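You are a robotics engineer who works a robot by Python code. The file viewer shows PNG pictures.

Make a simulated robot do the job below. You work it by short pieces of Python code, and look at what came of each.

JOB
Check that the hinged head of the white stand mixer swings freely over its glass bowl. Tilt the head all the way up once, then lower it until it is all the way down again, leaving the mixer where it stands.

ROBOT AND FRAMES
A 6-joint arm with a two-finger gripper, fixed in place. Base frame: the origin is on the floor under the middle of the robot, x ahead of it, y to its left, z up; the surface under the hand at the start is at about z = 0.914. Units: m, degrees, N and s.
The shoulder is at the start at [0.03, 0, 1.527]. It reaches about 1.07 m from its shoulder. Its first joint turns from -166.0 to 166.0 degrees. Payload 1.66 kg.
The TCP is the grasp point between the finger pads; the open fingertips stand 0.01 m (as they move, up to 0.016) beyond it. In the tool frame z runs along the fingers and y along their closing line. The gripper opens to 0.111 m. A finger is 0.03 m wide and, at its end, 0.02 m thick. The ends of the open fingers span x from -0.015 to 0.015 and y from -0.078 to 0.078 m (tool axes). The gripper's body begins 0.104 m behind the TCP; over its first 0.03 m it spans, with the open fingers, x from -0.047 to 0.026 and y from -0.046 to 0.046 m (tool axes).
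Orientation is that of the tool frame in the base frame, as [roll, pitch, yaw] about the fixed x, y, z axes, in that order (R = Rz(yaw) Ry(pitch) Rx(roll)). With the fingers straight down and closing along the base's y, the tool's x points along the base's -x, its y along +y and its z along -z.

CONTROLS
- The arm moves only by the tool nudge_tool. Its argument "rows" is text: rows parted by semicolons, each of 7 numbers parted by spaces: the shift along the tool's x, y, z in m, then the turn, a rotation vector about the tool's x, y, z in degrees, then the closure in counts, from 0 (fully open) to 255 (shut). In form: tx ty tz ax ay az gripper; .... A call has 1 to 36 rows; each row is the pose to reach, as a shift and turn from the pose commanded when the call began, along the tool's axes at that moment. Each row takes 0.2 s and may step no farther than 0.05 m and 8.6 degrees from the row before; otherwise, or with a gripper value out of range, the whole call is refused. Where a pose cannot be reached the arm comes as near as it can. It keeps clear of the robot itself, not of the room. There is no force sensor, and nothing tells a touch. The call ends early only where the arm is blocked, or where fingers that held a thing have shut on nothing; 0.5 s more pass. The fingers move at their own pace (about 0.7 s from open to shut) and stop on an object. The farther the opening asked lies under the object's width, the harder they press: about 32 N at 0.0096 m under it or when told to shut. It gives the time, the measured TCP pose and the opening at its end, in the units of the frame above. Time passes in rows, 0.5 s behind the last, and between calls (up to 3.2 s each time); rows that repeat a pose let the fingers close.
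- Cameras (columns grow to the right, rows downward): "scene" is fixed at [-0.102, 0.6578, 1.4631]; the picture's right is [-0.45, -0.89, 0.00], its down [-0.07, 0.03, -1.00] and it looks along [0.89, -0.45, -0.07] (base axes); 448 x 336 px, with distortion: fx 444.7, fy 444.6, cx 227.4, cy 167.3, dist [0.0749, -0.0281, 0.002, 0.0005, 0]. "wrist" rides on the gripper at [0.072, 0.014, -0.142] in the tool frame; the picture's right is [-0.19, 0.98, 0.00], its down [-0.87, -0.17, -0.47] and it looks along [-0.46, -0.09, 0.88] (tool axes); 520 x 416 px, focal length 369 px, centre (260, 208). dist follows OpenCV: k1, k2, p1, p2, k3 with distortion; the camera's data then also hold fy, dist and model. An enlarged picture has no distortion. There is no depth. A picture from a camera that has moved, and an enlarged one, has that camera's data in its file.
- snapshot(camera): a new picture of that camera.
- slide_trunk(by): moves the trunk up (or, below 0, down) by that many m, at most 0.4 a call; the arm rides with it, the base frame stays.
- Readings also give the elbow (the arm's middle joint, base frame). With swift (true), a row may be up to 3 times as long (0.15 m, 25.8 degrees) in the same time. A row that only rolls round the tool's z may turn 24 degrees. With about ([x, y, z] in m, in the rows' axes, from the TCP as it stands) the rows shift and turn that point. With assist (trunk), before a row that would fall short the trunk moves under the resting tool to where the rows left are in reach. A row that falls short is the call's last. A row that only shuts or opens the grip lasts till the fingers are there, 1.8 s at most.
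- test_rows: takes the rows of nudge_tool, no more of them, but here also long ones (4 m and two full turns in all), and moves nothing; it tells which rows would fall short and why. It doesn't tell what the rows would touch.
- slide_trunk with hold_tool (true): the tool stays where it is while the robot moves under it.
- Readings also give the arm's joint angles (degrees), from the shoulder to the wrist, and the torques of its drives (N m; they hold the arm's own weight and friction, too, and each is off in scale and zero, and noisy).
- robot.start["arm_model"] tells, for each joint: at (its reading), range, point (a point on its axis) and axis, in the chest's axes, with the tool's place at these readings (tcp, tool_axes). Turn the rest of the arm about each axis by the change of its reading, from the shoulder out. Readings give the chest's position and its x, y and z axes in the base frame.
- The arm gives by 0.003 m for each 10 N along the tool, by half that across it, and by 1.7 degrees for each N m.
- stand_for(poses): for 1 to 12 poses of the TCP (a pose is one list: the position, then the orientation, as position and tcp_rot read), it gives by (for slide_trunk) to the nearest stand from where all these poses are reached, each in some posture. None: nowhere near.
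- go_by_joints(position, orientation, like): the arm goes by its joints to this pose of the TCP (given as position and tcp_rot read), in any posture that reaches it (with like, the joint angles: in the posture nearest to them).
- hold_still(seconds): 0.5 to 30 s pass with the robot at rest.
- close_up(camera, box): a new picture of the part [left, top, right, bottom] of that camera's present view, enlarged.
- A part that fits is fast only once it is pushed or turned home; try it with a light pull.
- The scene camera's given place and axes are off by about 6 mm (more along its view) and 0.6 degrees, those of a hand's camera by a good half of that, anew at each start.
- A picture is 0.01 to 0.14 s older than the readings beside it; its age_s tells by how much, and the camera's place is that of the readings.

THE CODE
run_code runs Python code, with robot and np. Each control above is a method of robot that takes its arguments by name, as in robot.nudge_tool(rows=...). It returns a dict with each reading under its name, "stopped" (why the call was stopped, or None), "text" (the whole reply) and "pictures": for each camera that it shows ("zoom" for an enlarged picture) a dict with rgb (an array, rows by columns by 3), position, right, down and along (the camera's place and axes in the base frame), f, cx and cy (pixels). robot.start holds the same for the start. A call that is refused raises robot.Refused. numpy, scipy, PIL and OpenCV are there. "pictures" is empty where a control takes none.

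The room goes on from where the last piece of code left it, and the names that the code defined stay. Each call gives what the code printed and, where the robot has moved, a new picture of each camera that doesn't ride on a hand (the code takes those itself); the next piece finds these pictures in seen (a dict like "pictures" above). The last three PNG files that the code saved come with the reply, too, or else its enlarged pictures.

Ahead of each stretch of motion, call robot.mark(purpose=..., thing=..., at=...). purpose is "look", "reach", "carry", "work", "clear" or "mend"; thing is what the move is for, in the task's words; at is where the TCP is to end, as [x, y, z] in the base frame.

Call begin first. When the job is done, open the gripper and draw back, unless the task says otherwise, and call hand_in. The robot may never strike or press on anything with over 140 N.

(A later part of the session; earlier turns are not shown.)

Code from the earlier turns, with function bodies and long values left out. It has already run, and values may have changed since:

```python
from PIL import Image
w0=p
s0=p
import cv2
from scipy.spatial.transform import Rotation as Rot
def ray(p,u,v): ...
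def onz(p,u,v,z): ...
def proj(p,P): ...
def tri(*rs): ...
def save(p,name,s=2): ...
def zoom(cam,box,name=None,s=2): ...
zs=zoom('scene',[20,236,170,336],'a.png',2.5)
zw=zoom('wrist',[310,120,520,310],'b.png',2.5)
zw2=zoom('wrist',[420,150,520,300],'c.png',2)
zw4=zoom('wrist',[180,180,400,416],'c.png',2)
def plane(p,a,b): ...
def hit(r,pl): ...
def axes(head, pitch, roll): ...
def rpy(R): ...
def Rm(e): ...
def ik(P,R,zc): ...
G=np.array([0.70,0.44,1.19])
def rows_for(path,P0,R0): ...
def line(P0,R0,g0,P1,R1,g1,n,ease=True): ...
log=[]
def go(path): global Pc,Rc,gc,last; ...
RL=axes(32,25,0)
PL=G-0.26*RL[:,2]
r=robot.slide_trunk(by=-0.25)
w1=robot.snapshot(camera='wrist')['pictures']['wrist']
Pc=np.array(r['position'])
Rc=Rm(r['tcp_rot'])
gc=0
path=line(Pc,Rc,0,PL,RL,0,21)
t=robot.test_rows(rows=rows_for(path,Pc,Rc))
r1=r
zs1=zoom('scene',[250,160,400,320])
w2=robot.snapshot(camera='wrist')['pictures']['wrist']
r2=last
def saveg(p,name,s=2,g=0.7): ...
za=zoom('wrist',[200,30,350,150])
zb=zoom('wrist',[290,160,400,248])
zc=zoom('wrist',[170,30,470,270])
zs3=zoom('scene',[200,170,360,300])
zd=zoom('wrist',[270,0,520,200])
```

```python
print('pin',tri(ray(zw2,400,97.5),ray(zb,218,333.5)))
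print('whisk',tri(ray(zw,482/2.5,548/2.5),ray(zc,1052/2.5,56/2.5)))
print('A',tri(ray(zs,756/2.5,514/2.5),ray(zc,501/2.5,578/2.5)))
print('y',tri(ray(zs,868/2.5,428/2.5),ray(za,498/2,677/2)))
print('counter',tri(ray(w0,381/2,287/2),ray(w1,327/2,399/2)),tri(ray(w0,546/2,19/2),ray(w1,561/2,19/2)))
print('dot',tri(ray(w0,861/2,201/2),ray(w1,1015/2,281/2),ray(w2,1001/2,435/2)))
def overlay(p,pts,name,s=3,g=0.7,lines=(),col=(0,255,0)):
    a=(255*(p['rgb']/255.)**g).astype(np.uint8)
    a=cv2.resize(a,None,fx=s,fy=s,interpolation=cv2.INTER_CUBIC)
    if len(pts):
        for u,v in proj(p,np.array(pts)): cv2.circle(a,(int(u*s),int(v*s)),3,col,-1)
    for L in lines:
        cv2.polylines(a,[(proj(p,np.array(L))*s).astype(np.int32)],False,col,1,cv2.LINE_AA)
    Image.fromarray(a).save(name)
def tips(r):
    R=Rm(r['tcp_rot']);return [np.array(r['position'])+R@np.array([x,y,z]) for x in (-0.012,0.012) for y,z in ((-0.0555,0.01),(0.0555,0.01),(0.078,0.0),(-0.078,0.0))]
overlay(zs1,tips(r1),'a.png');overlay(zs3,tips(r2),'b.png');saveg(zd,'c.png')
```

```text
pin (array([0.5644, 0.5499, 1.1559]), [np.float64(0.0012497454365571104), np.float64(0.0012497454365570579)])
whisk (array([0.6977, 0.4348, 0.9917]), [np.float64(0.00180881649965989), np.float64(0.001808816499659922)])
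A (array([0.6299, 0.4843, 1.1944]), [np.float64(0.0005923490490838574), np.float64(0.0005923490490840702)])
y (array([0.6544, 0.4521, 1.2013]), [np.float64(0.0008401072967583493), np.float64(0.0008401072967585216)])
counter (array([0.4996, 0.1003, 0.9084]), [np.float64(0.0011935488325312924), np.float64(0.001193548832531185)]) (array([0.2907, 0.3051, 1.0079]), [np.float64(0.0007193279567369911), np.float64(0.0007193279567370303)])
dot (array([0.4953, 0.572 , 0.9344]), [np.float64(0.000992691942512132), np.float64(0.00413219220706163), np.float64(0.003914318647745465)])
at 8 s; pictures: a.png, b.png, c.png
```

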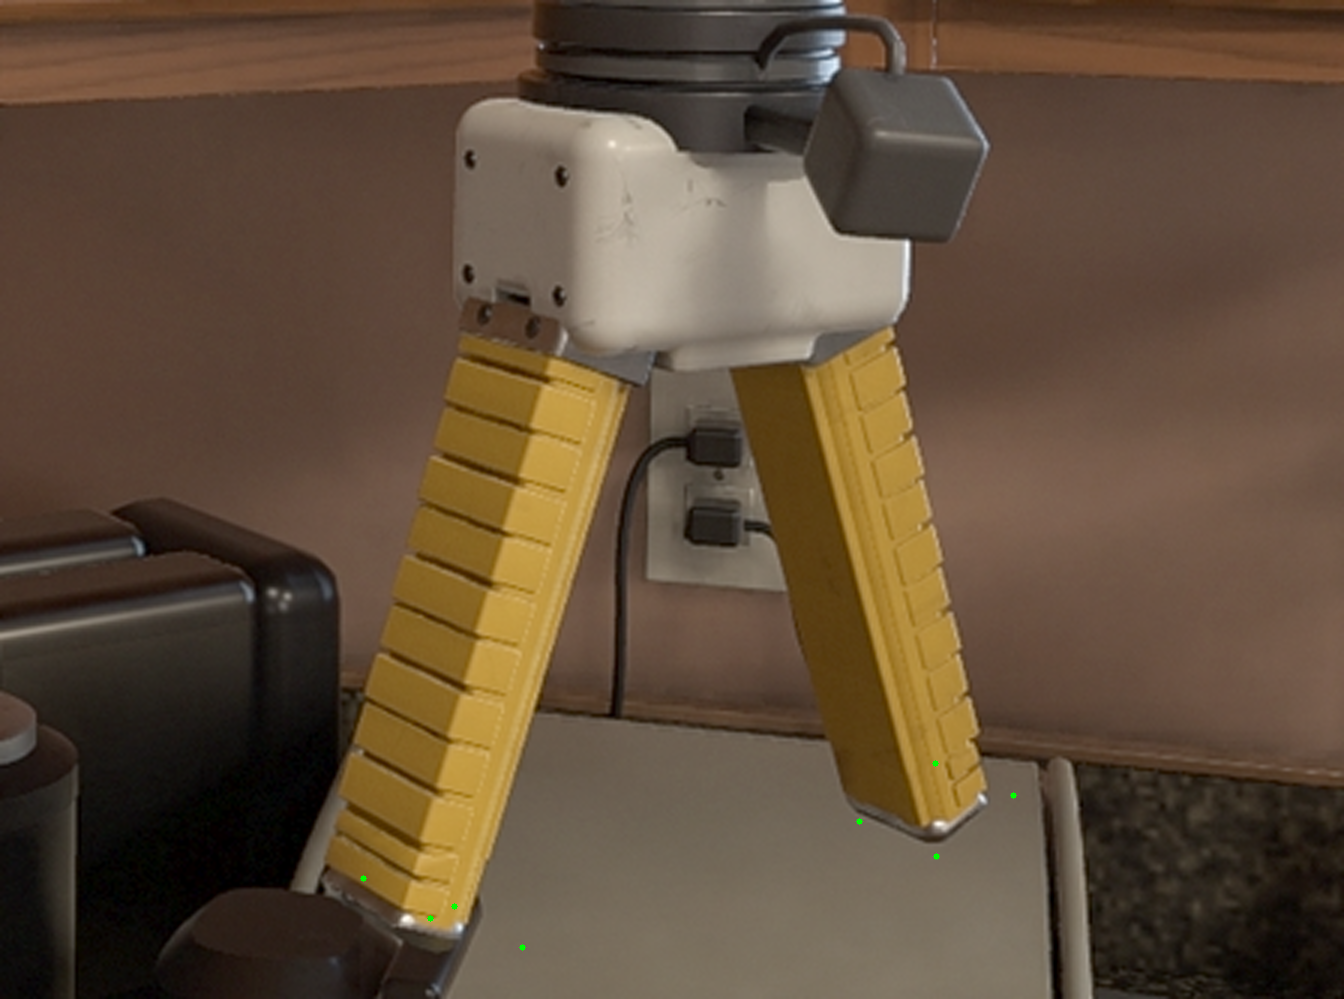

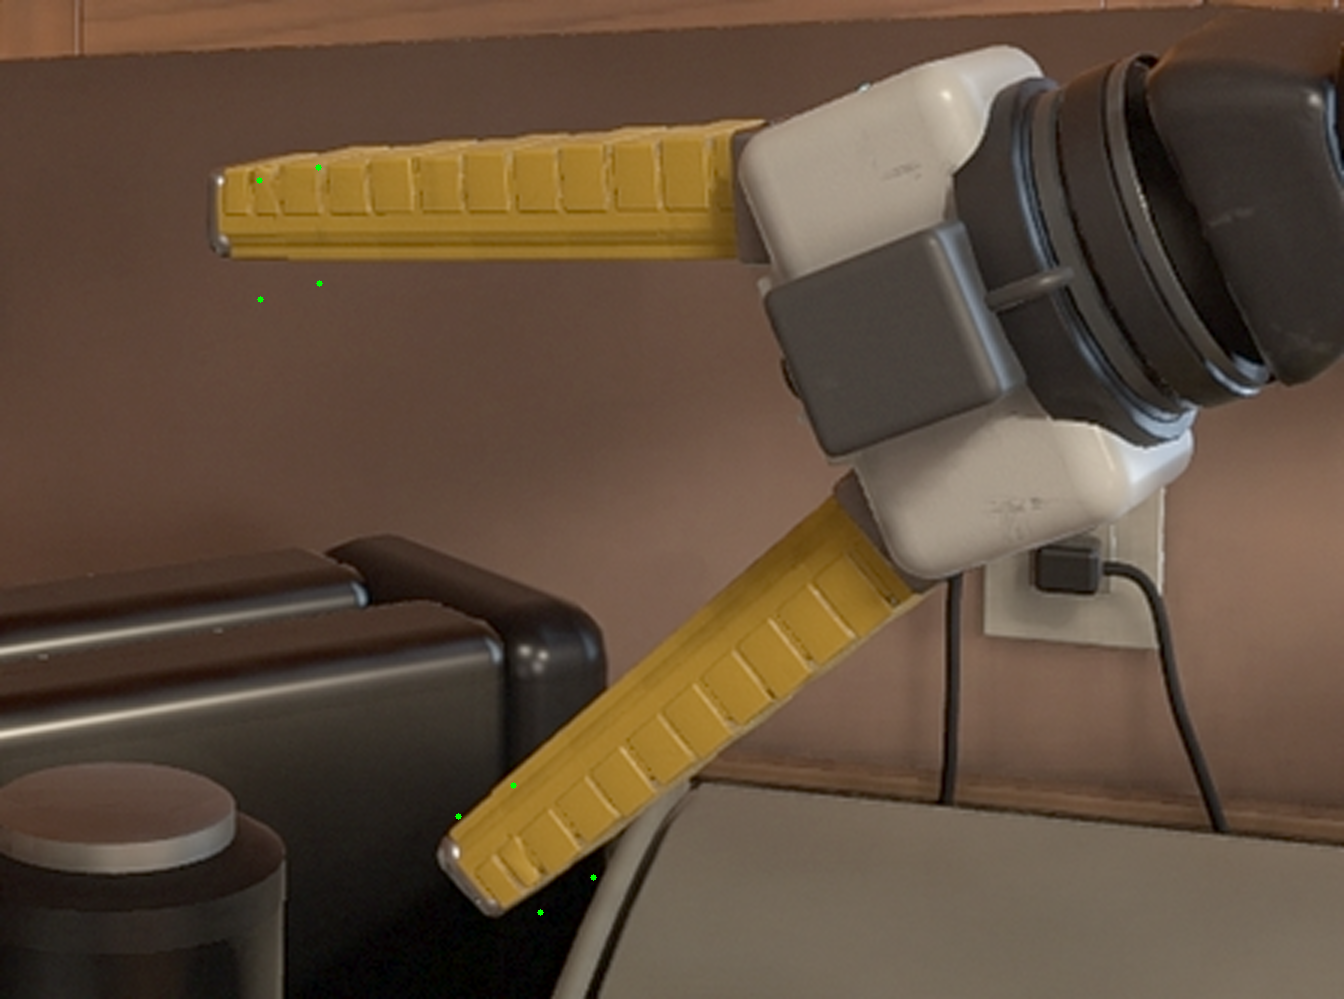

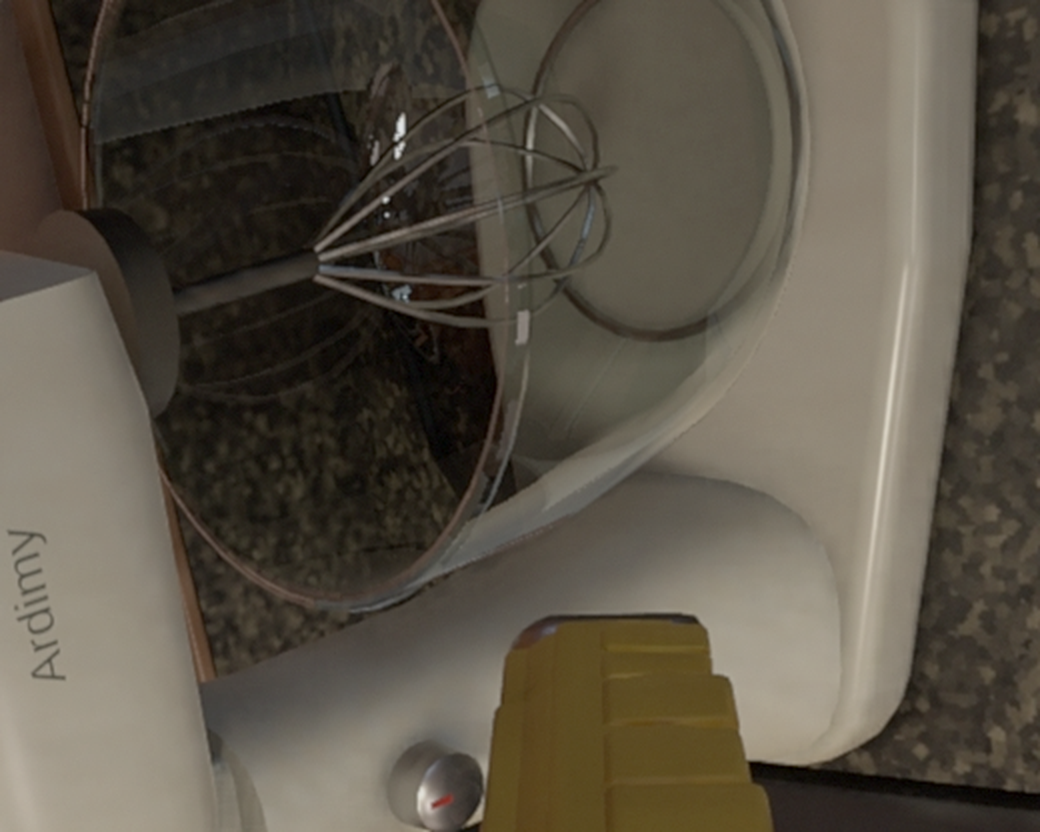

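```python
from scipy.optimize import least_squares
def corr(p,c):
    q=dict(p);M=np.c_[p['right'],p['down'],p['along']]
    q['position']=np.array(p['position'])+M@c[:3];M=M@Rot.from_rotvec(c[3:]).as_matrix()
    q['right'],q['down'],q['along']=M.T;return q
def isscene(p): return abs(p['position'][0]+0.102)<1e-3
def polyd(Q,pts):
    A=Q;B=np.roll(Q,-1,0);d=B-A;out=[]
    for p in pts:
        t=np.clip(((p-A)*d).sum(1)/((d*d).sum(1)+1e-12),0,1);e=p-(A+t[:,None]*d);n=np.hypot(*e.T);i=n.argmin()
        out.append(n[i]*np.sign(d[i,0]*e[i,1]-d[i,1]*e[i,0]))
    return np.array(out)
from scipy.spatial import ConvexHull
names='hx hy hz yaw pin a b n zc u0 u1 u2 u3 u4 u5 k0 k1 k2 k4 k5 ub zw rimz rimr hubr hubt hubb'.split()
x0=np.array([0.606,0.58,1.156,-55,0.05,0.045,0.045,3,0.05,-0.02,0.0,0.05,0.15,0.185,0.2,0.6,0.88,1,0.88,0.55,0.172,0.99,1.11,0.09,0.028,1.16,1.145])
ang=np.linspace(0,2*np.pi,72,endpoint=False)+0.01
def model(x):
    m=dict(zip(names,x));y=np.radians(m['yaw'])
    f=np.array([np.cos(y),np.sin(y),0]);s=np.array([-np.sin(y),np.cos(y),0]);up=np.array([0,0,1.]);H=x[:3].copy()
    rr=(np.abs(np.cos(ang))**m['n']+np.abs(np.sin(ang))**m['n'])**(-1/m['n'])
    m['k3']=1
    m['rings']=[H+m[f'u{i}']*f+m['zc']*up+m[f'k{i}']*(np.outer(m['a']*rr*np.cos(ang),s)+np.outer(m['b']*rr*np.sin(ang),up)) for i in range(6)]
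    C=H+m['ub']*f
    circ=lambda z,r:np.c_[C[0]+r*np.cos(ang),C[1]+r*np.sin(ang),z+0*ang]
    m.update(H=H,f=f,s=s,C=C,rim=circ(m['rimz'],m['rimr']),hub1=circ(m['hubt'],m['hubr']),hub0=circ(m['hubb'],m['hubr']))
    return m
A=lambda l,s:np.array(l,float)/s
sil=[(za,A([(90,378),(150,324),(210,275),(340,234),(485,208),(565,225),(643,243),(690,365),(733,475),(765,650),(793,820),(100,490),(111,600),(140,710),(172,825)],2)),
 (zc,A([(250,575),(305,765),(340,843),(372,908),(410,945),(460,961),(520,948),(580,925),(640,895)],2.5)),
 (zb,A([(252,10),(278,140),(296,250)],2)),
 (zs,A([(122,480),(102,540),(98,600),(108,720),(160,458),(240,413),(320,367),(490,302),(660,238),(780,223),(850,229),(900,243),(945,277),(965,320),(971,420),(964,500),(925,550),(880,598),(720,690),(560,781)],2.5)),
 (zw2,A([(1038,580),(940,662),(835,738),(945,273),(1000,313),(1036,347)],2))]
edges=[(za,4,A([(92,378),(170,374),(300,345),(400,319),(500,291),(600,262),(641,244)],2)),
 (za,3,A([(111,600),(733,475)],2)),(zs,3,A([(660,238),(880,598)],2.5)),(zc,2,A([(305,765)],2.5)),(zs,2,A([(320,367)],2.5)),
 (za,5,A([(210,275),(485,208)],2)),
 (zs,1,A([(160,461),(250,471),(325,500),(360,535),(385,600),(391,700),(386,820)],2.5)),(zw2,1,A([(850,245),(920,297),(985,360),(1038,422)],2))]
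other=[(zd,'rim',A([(103,5),(88,100),(86,195),(165,480),(230,560),(310,603),(400,583),(460,510),(497,400),(497,230),(470,80),(440,5)],2)),
 (zw,'rim',A([(555,470),(450,502),(350,572),(298,680),(292,790),(345,880),(420,925)],2.5)),
 (zs,'rim',A([(900,650),(1000,657),(1100,685)],2.5)),
 (za,'hub1',A([(543,200),(560,157),(590,142),(640,168),(685,245),(712,330),(718,410)],2)),
 (za,'hub0',A([(690,145),(745,205),(775,290),(784,380),(770,460)],2)),
 (zs,'hub0',A([(915,625),(860,655),(790,667)],2.5))]
pts=[[(zs,756/2.5,514/2.5),(zc,501/2.5,578/2.5)],[(zs,868/2.5,428/2.5),(za,498/2,677/2)],
 [(s0,621/3,826/3),(zw4,516/2,503/2)],[(s0,870/3,912/3),(zw4,203/2,308/2),(w1,345/2,777/2)],[(zs,990/2.5,362/2.5),(zw4,732/2,542/2)],
 [(w0,861/2,201/2),(w1,1015/2,281/2),(w2,1001/2,435/2)],[(w0,381/2,287/2),(w1,327/2,399/2)],[(zs,333/2.5,810/2.5),(zw2,872/2,207/2)]]
def toolpt(r,v): return np.array(r['position'])+Rm(r['tcp_rot'])@np.array(v)
N=len(x0)
def res(X,verbose=False):
    m=model(X[:N]);cw=X[N:N+6];cs=X[N+6:N+12]
    cc=lambda p:corr(p,cs if isscene(p) else cw)
    out=[];allp=np.vstack(m['rings']);sg=0.0012
    for p,q in sil:
        Q=proj(cc(p),allp);Q=Q[ConvexHull(Q).vertices];out.append(polyd(Q,q)/p['f']/sg)
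    for p,i,q in edges: out.append(polyd(proj(cc(p),m['rings'][i]),q)/p['f']/sg)
    for p,k,q in other: out.append(polyd(proj(cc(p),m[k]),q)/p['f']/sg/2)
    pin=m['H']-m['pin']*m['s'];wt=np.r_[m['C'][:2],m['zw']]
    for p,P,uv in [(zw2,pin,(400,97.5)),(zb,pin,(218,333.5)),(zw,wt,(482/2.5,548/2.5)),(zc,wt,(1052/2.5,56/2.5))]:
        out.append((proj(cc(p),P)[0]-uv)/p['f']/sg)
    for j,ob in enumerate(pts):
        P,_=tri(*[ray(cc(p),u,v) for p,u,v in ob])
        if verbose: print('pt',P)
        out.append(np.concatenate([(proj(cc(p),P)[0]-(u,v))/p['f']/(sg if j<2 else 0.0025) for p,u,v in ob]))
        if j==6: out.append([(P[2]-0.914)/0.005])
    for p,r,v,uv in [(s0,robot.start,(0,0.069,0.006),(850/3,324/3)),(zs3,r2,(0,-0.069,0.006),(208/3,212/3)),(zs3,r2,(0,0.069,0.006),(462/3,872/3))]:
        out.append((proj(cc(p),toolpt(r,v))[0]-uv)/p['f']/0.003)
    out+= [cw[:3]/0.0025,cw[3:]/np.radians(0.3),cs[:3]/np.array([0.005,0.005,0.01]),cs[3:]/np.radians(0.5)]
    if verbose:
        for o in out: print(np.round(o,1))
    return np.concatenate(out)
X0=np.r_[x0,np.zeros(12)];sc=np.full(len(X0),0.01);sc[3]=2;sc[7]=0.5;sc[15:20]=0.1
sol=least_squares(res,X0,x_scale=sc,loss='soft_l1',max_nfev=80)
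res(sol.x,True)
sd=np.sqrt(np.diag(np.linalg.pinv(sol.jac.T@sol.jac)))
for n_,v,e in zip(names,sol.x,sd): print(n_,round(v,4),round(e,4))
M=model(sol.x[:N]);cw=sol.x[N:N+6];cs=sol.x[N+6:];print(cw,cs)
cc=lambda p:corr(p,cs if isscene(p) else cw)
L=M['rings']+[M['rim'],M['hub0'],M['hub1']]
overlay(cc(zc),[M['H'],M['H']-M['pin']*M['s']],'a.png',2.5,lines=L);overlay(cc(zs),[M['H']],'b.png',2.5,lines=L);overlay(cc(zw),[M['H']],'c.png',2,lines=L)
```

```text
pt [0.6247 0.4726 1.196 ]
pt [0.6482 0.4406 1.2029]
pt [0.7859 0.2442 1.148 ]
pt [0.6691 0.103  1.0971]
pt [0.832  0.3519 1.1525]
pt [0.498  0.5847 0.9176]
pt [0.4928 0.1056 0.9154]
pt [0.5638 0.5671 1.1723]
[ 0.3  0.4  0.5 -1.1  0.2 -0.2 -0.1  0.2 -0.1 -0.4  0.4  0.2  0.5  0.3
  0.4]
[-1.5 -0.2 -0.3  0.5 -0.3 -0.6  0.6 -0.2 -0.3]
[ 0.4 -0.3  0.1]
[-0.3  0.4 -0.2  0.2  0.5  1.2  0.6  0.3 -0.  -0.4 -0.6 -0.1 -0.1 -0.2
  0.1 -0.1  0.1 -0.2  0.3  0.3]
[-0.   0.2 -1.9  0.  -0.1  0. ]
[ 0.3  0.4 -0.2 -0.1 -0.2 -0.2 -0.3]
[0.1 0.1]
[-0.  -0.3]
[0.2]
[0.]
[-0.1  0.2]
[-0.2 -0.4  0.1  0.2  0.1  0.6 -0.4]
[-0.   1.2 -0.2 -2.4]
[ 2.4  0.7  0.3  0.3 -0.1 -0.3 -0.9 -1.1 -0.6 -1.5  0.7  1.6]
[ 1.4  2.   2.5 -0.4 -0.5 -0.3 -0.3]
[-0.9 -0.7 -0.9]
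[-0.3  0.3  0.2  0.1 -0.3  0.1  0.1]
[-1.2  0.   0.1  0.   0.3]
[-0.2  0.2  0.4]
[-0.1 -0.8]
[-0.5 -0.3]
[-2.5 -1.1]
[-0.6 -0.2]
[-0.  -0.1  0.  -0. ]
[ 0.   0.2 -0.4  0. ]
[-0.2 -0.1 -0.2 -0.2]
[ 0.1  0.7  0.3 -0.7 -0.7  2.5]
[0.2 0.2 0.4 0.3]
[ 0.7 -0.  -0.3  1.2  1.7  0.4]
[ 0.4  0.2 -0.6 -0.3]
[0.3]
[1.5 1.1 2.5 1.1]
[-1.9  0. ]
[2.1 0.6]
[ 1.6 -1.2]
[ 0.1 -0.7 -1.5]
[0.5 0.6 0.7]
[0.8 0.1 0.9]
[-0.2  1.1  0.2]
hx 0.5995 0.0015
hy 0.5826 0.0026
hz 1.1469 0.0028
yaw -53.1118 0.3643
pin 0.0387 0.0014
a 0.0457 0.0009
b 0.045 0.0007
n 3.2389 0.2051
zc 0.0454 0.0012
u0 -0.0095 0.0008
u1 0.0023 0.0008
u2 0.0471 0.0033
u3 0.1577 0.0016
u4 0.1921 0.0017
u5 0.2021 0.0018
k0 0.4089 0.0412
k1 0.8661 0.0097
k2 1.0016 0.0073
k4 0.8693 0.0087
k5 0.4337 0.0118
ub 0.178 0.0016
zw 0.9745 0.0041
rimz 1.0926 0.0031
rimr 0.0943 0.0008
hubr 0.0287 0.0007
hubt 1.1495 0.0027
hubb 1.1379 0.0028
[ 0.0002 -0.0018 -0.0038  0.0028  0.0031  0.0037] [ 0.0039  0.0005  0.0086 -0.002   0.0098  0.0018]
at 8 s; pictures: a.png, b.png, c.png
```

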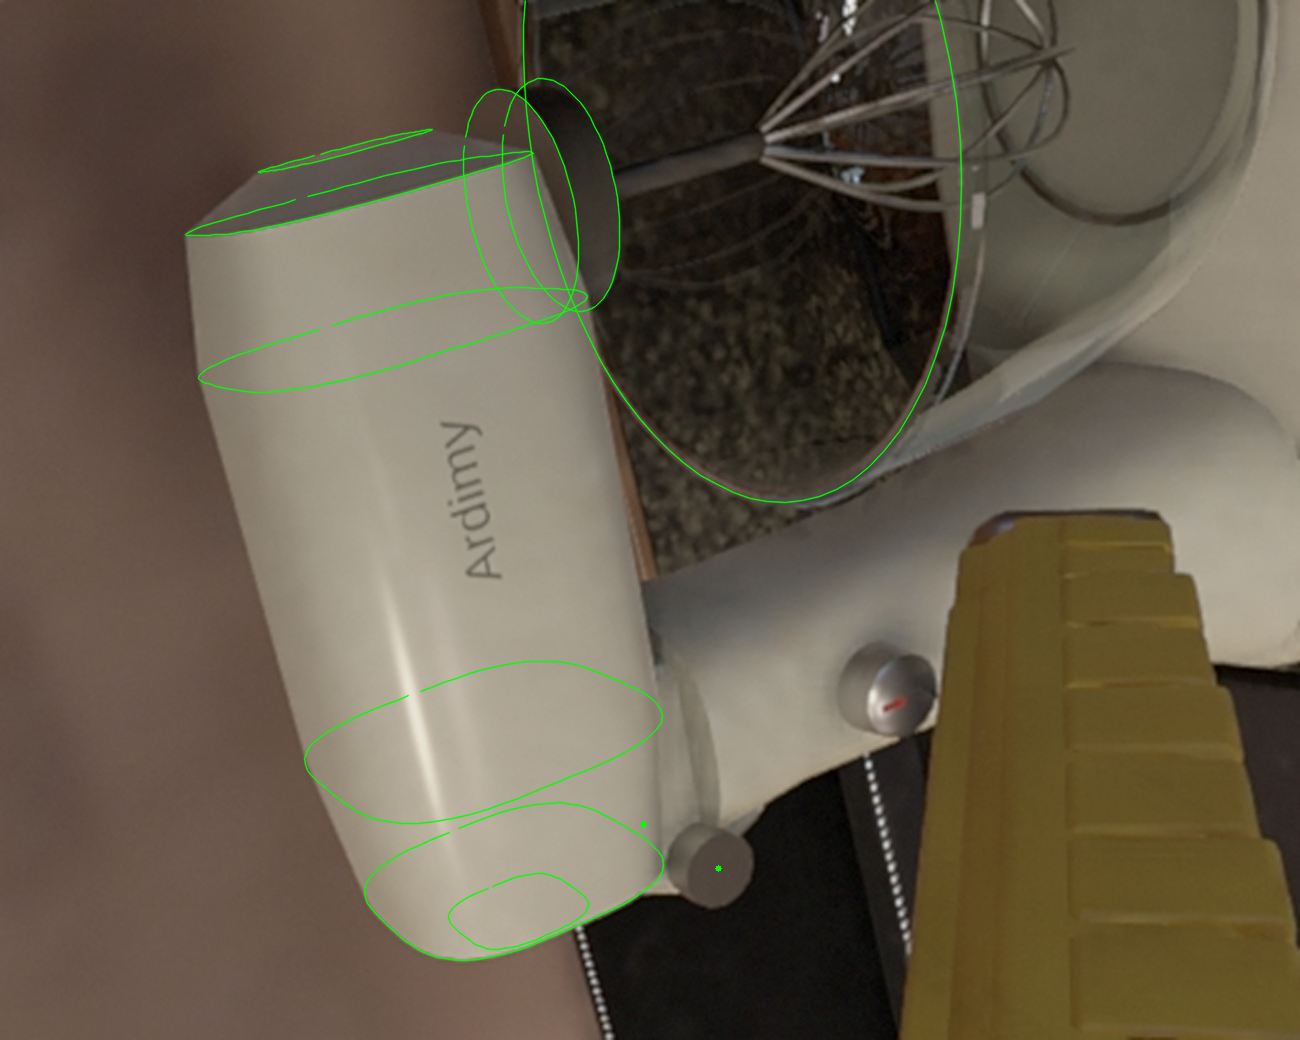

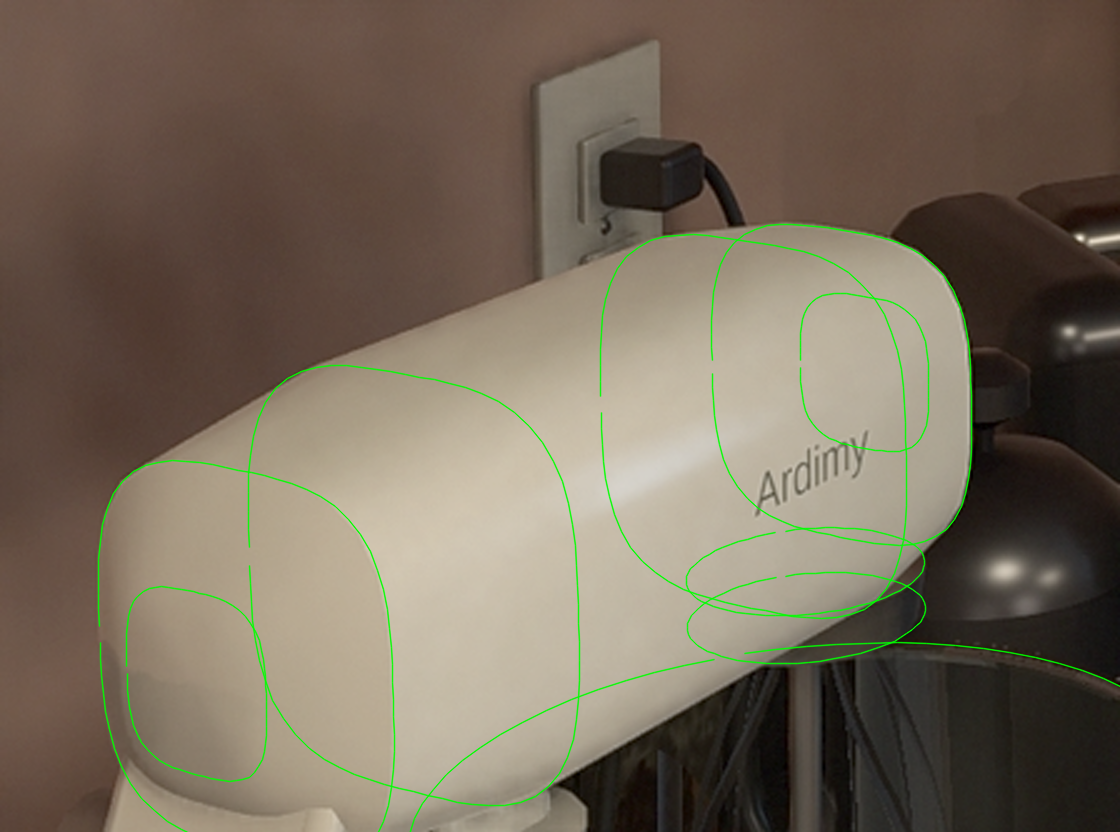

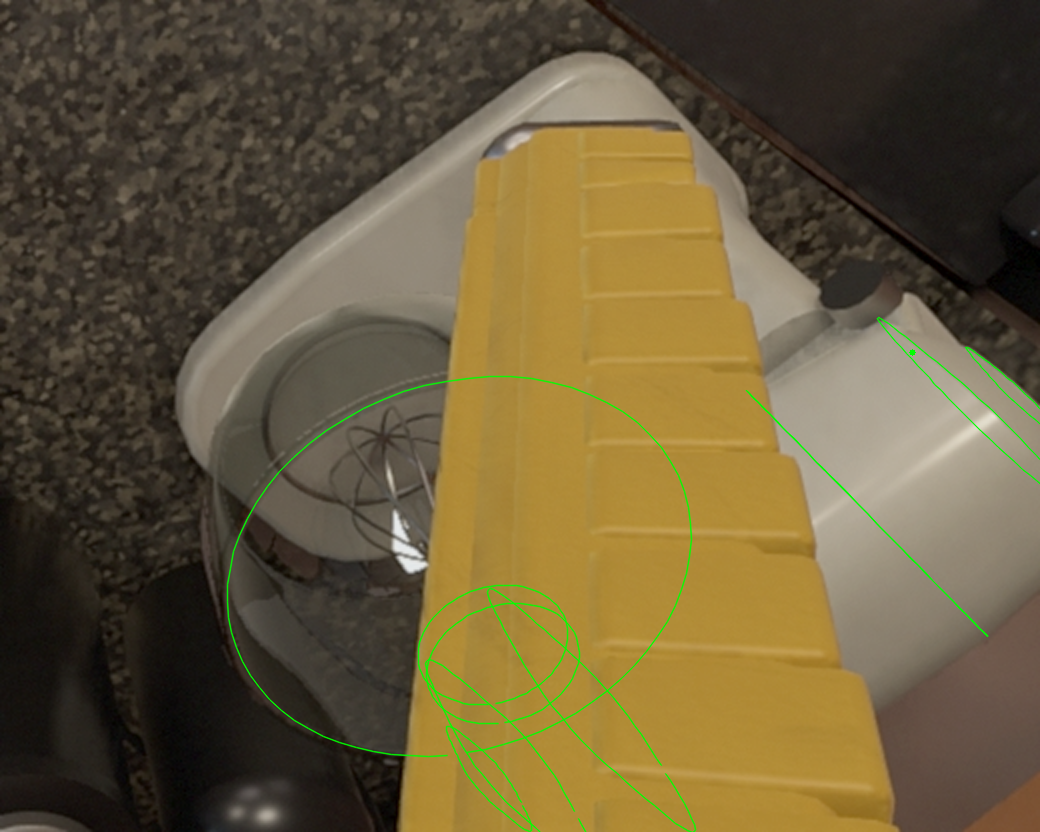

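```python
R2=Rm(r2['tcp_rot']);P2=np.array(r2['position'])
for uv in [(225,259),(735,260),(455,835),(833,497),(225,167),(760,120),(500,912),(925,597)]:
    print(R2.T@(hit(ray(cc(zs3),uv[0]/3,uv[1]/3),(P2-0.012*R2[:,0],R2[:,0]))-P2))
up=np.array([0,0,1.])
RG=axes(33.5,6,0)
G=M['H']+0.127*M['f']+M['zc']*up-0.012*M['s']
Pp=G-0.085*RG[:,2]
path=line(Pc,Rc,0,Pp,RG,0,9)
print(G,Pp,robot.test_rows(rows=rows_for(path,Pc,Rc))['text'])
for P,R,g in path[::2]: print(ik(P,R,1.2777))
def arc(th,G,RG,m):
    Q=Rot.from_rotvec(-m['s']*np.radians(th)).as_matrix()
    return m['H']+Q@(G-m['H']),Q@RG
full=path+[(G,RG,0)]+[(*arc(t,G,RG,M),0) for t in range(5,76,5)]
print(robot.test_rows(rows=rows_for(full,Pc,Rc))['text'])
for t in (0,20,40,60,75): print(t,arc(t,G,RG,M)[0],ik(*arc(t,G,RG,M),1.2777))
robot.mark(purpose='reach',thing='head of the stand mixer',at=[float(v) for v in G])
r3=go(path)
w3=robot.snapshot(camera='wrist')['pictures']['wrist']
overlay(cc(w3),[M['H']-M['pin']*M['s']],'a.png',2.5,lines=L)
zs4=zoom('scene',[100,220,260,336]);saveg(zs4,'b.png',3)
```

```text
[-0.012  -0.0606  0.0032]
[-0.012 -0.022 -0.101]
[-0.012   0.0615  0.0015]
[-0.012   0.0248 -0.1012]
[-0.012  -0.0776 -0.0047]
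[-0.012  -0.044  -0.1163]
[-0.012   0.0782 -0.0018]
[-0.012   0.0471 -0.1106]
[0.6661 0.4739 1.1922] [0.5956 0.4272 1.2011] every row is in reach
[-35.4423   2.821    0.     138.4864  -7.5593  23.8386 -81.7266]
[-36.52    12.8643   0.     146.7953 -11.3818  19.7751 -77.8702]
[-37.6251  24.8788   0.     154.6987 -18.1598  14.9442 -71.1852]
[-38.484   35.462    0.     159.5851 -29.1139  10.671  -60.423 ]
[-38.9825  42.2013   0.     161.5391 -42.2713   8.1208 -47.4412]
every row is in reach
0 [0.6661 0.4739 1.1922] [-38.1336  49.0009   0.     151.9387 -37.5459   7.5757 -52.2111]
20 [0.6522 0.4924 1.2329] [-41.407   44.4905   0.     147.7657 -65.1803  10.7257 -44.4645]
40 [0.6308 0.5209 1.2632] [-45.658   42.1197   0.     144.5678 -80.8396  15.4059 -48.7955]
60 [0.6044 0.5561 1.2795] [-50.2957  42.1744   0.     142.8069 -89.7751  20.2948 -60.038 ]
75 [0.5833 0.5842 1.2813] [-53.6492  43.757    0.     142.5267 -94.2755  23.4939 -70.8008]
t: 10.2
position: [0.5966, 0.4271, 1.2003]
tcp_rot: [-95.9, 0.3, -56.4]
opening: 0.1109
joint angles: [-38.8, 42.3, 0.0, 161.5, -40.0, 7.9, -49.5]
joint torques: [-0.52, -21.69, 0.44, -7.67, -0.38, -1.17, 0.08]
elbow: [0.2249, 0.161, 1.5572]
joints allow a turn about the tool's z of: [220.0, -130.0]
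trunk travel left (down, up): [-0.275, 0.315]
chest position: [0.0001, -0.0002, 1.2777]
chest axes: [[1.0, 0.0, 0.0001], [0.0, 1.0, 0.0001], [-0.0001, -0.0001, 1.0]]
stopped None err mm [ 0.9678 -0.0948 -0.804 ]
at 10 s; pictures: scene, a.png, b.png
```

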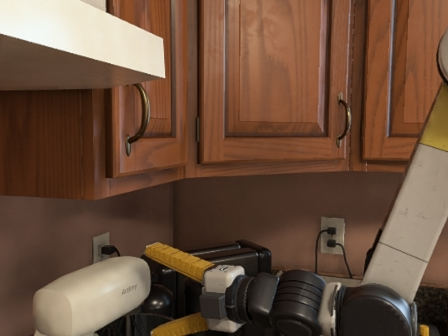

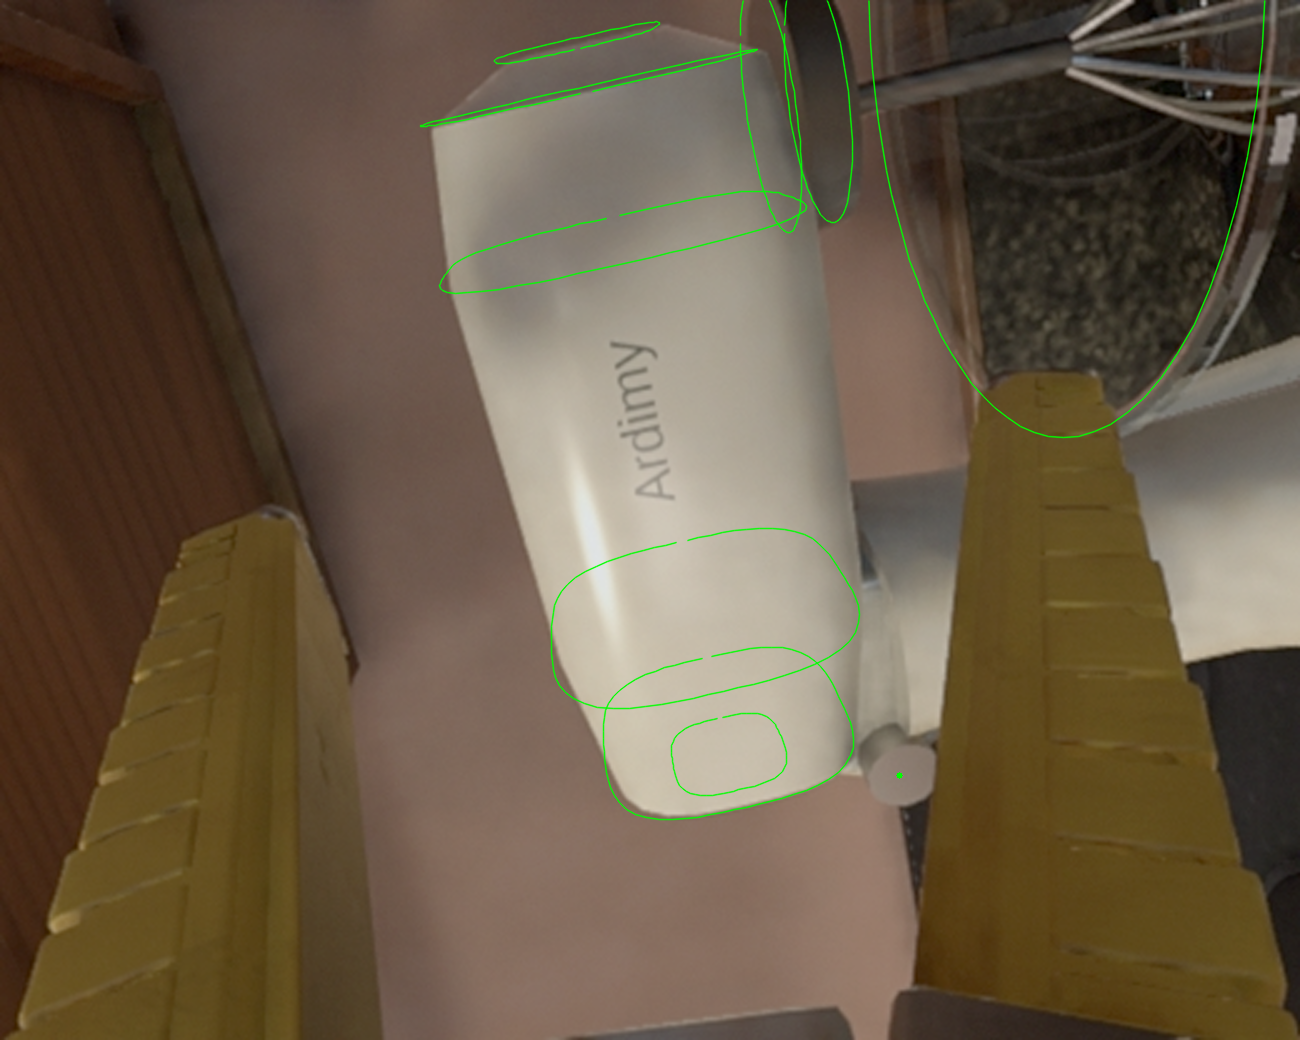

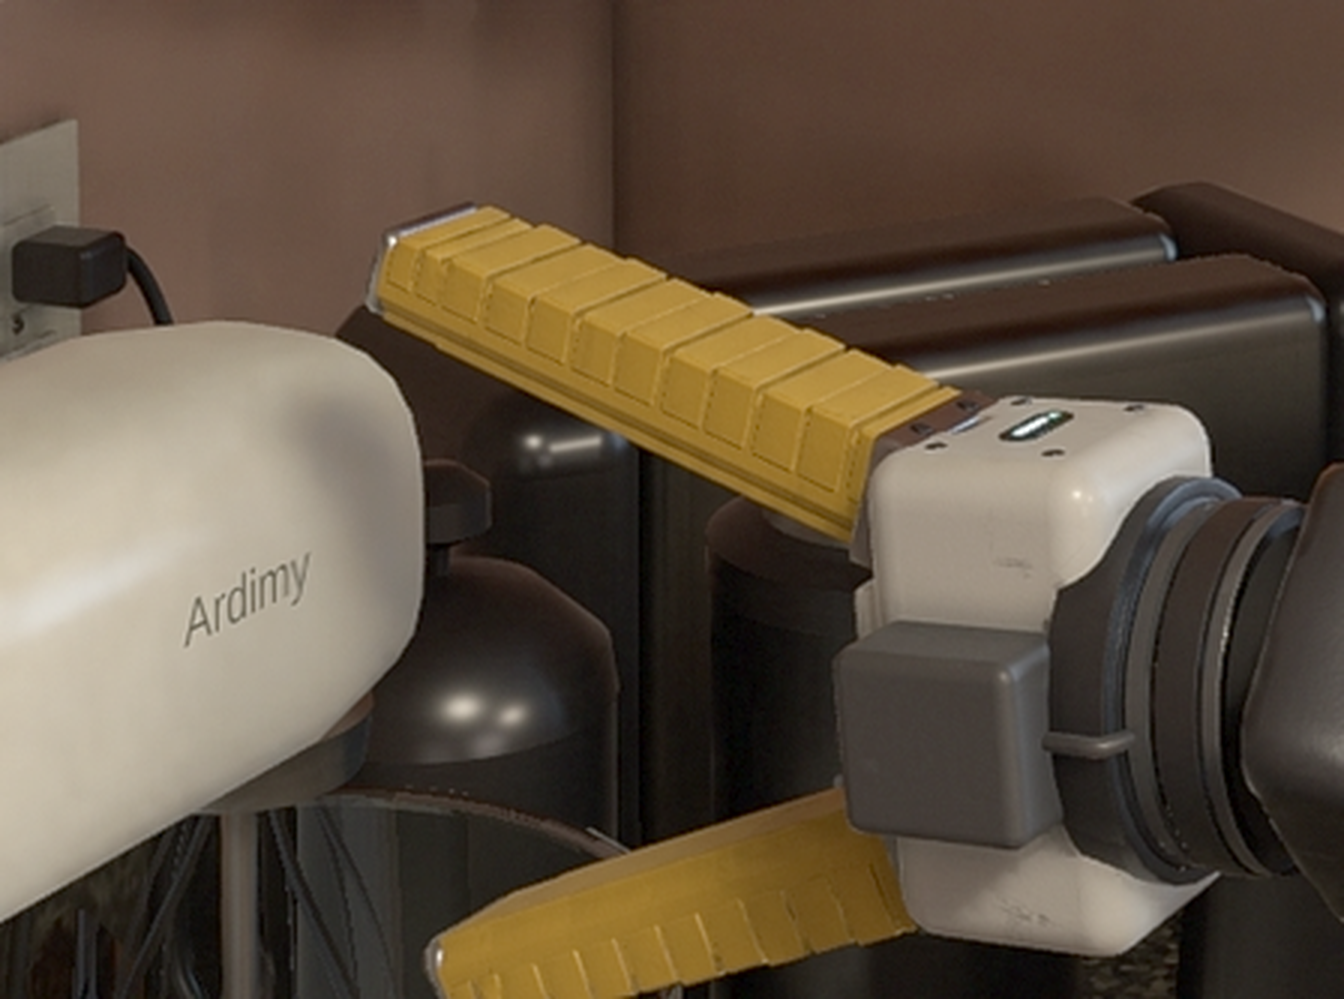

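```python
ze=zoom('wrist',[150,0,370,176]);saveg(ze,'a.png',2.5)
zf=zoom('wrist',[180,160,400,336]);saveg(zf,'b.png',2.5)
zg=zoom('wrist',[300,0,520,176]);saveg(zg,'c.png',2.5)
```

```text
at 10 s; pictures: a.png, b.png, c.png
```

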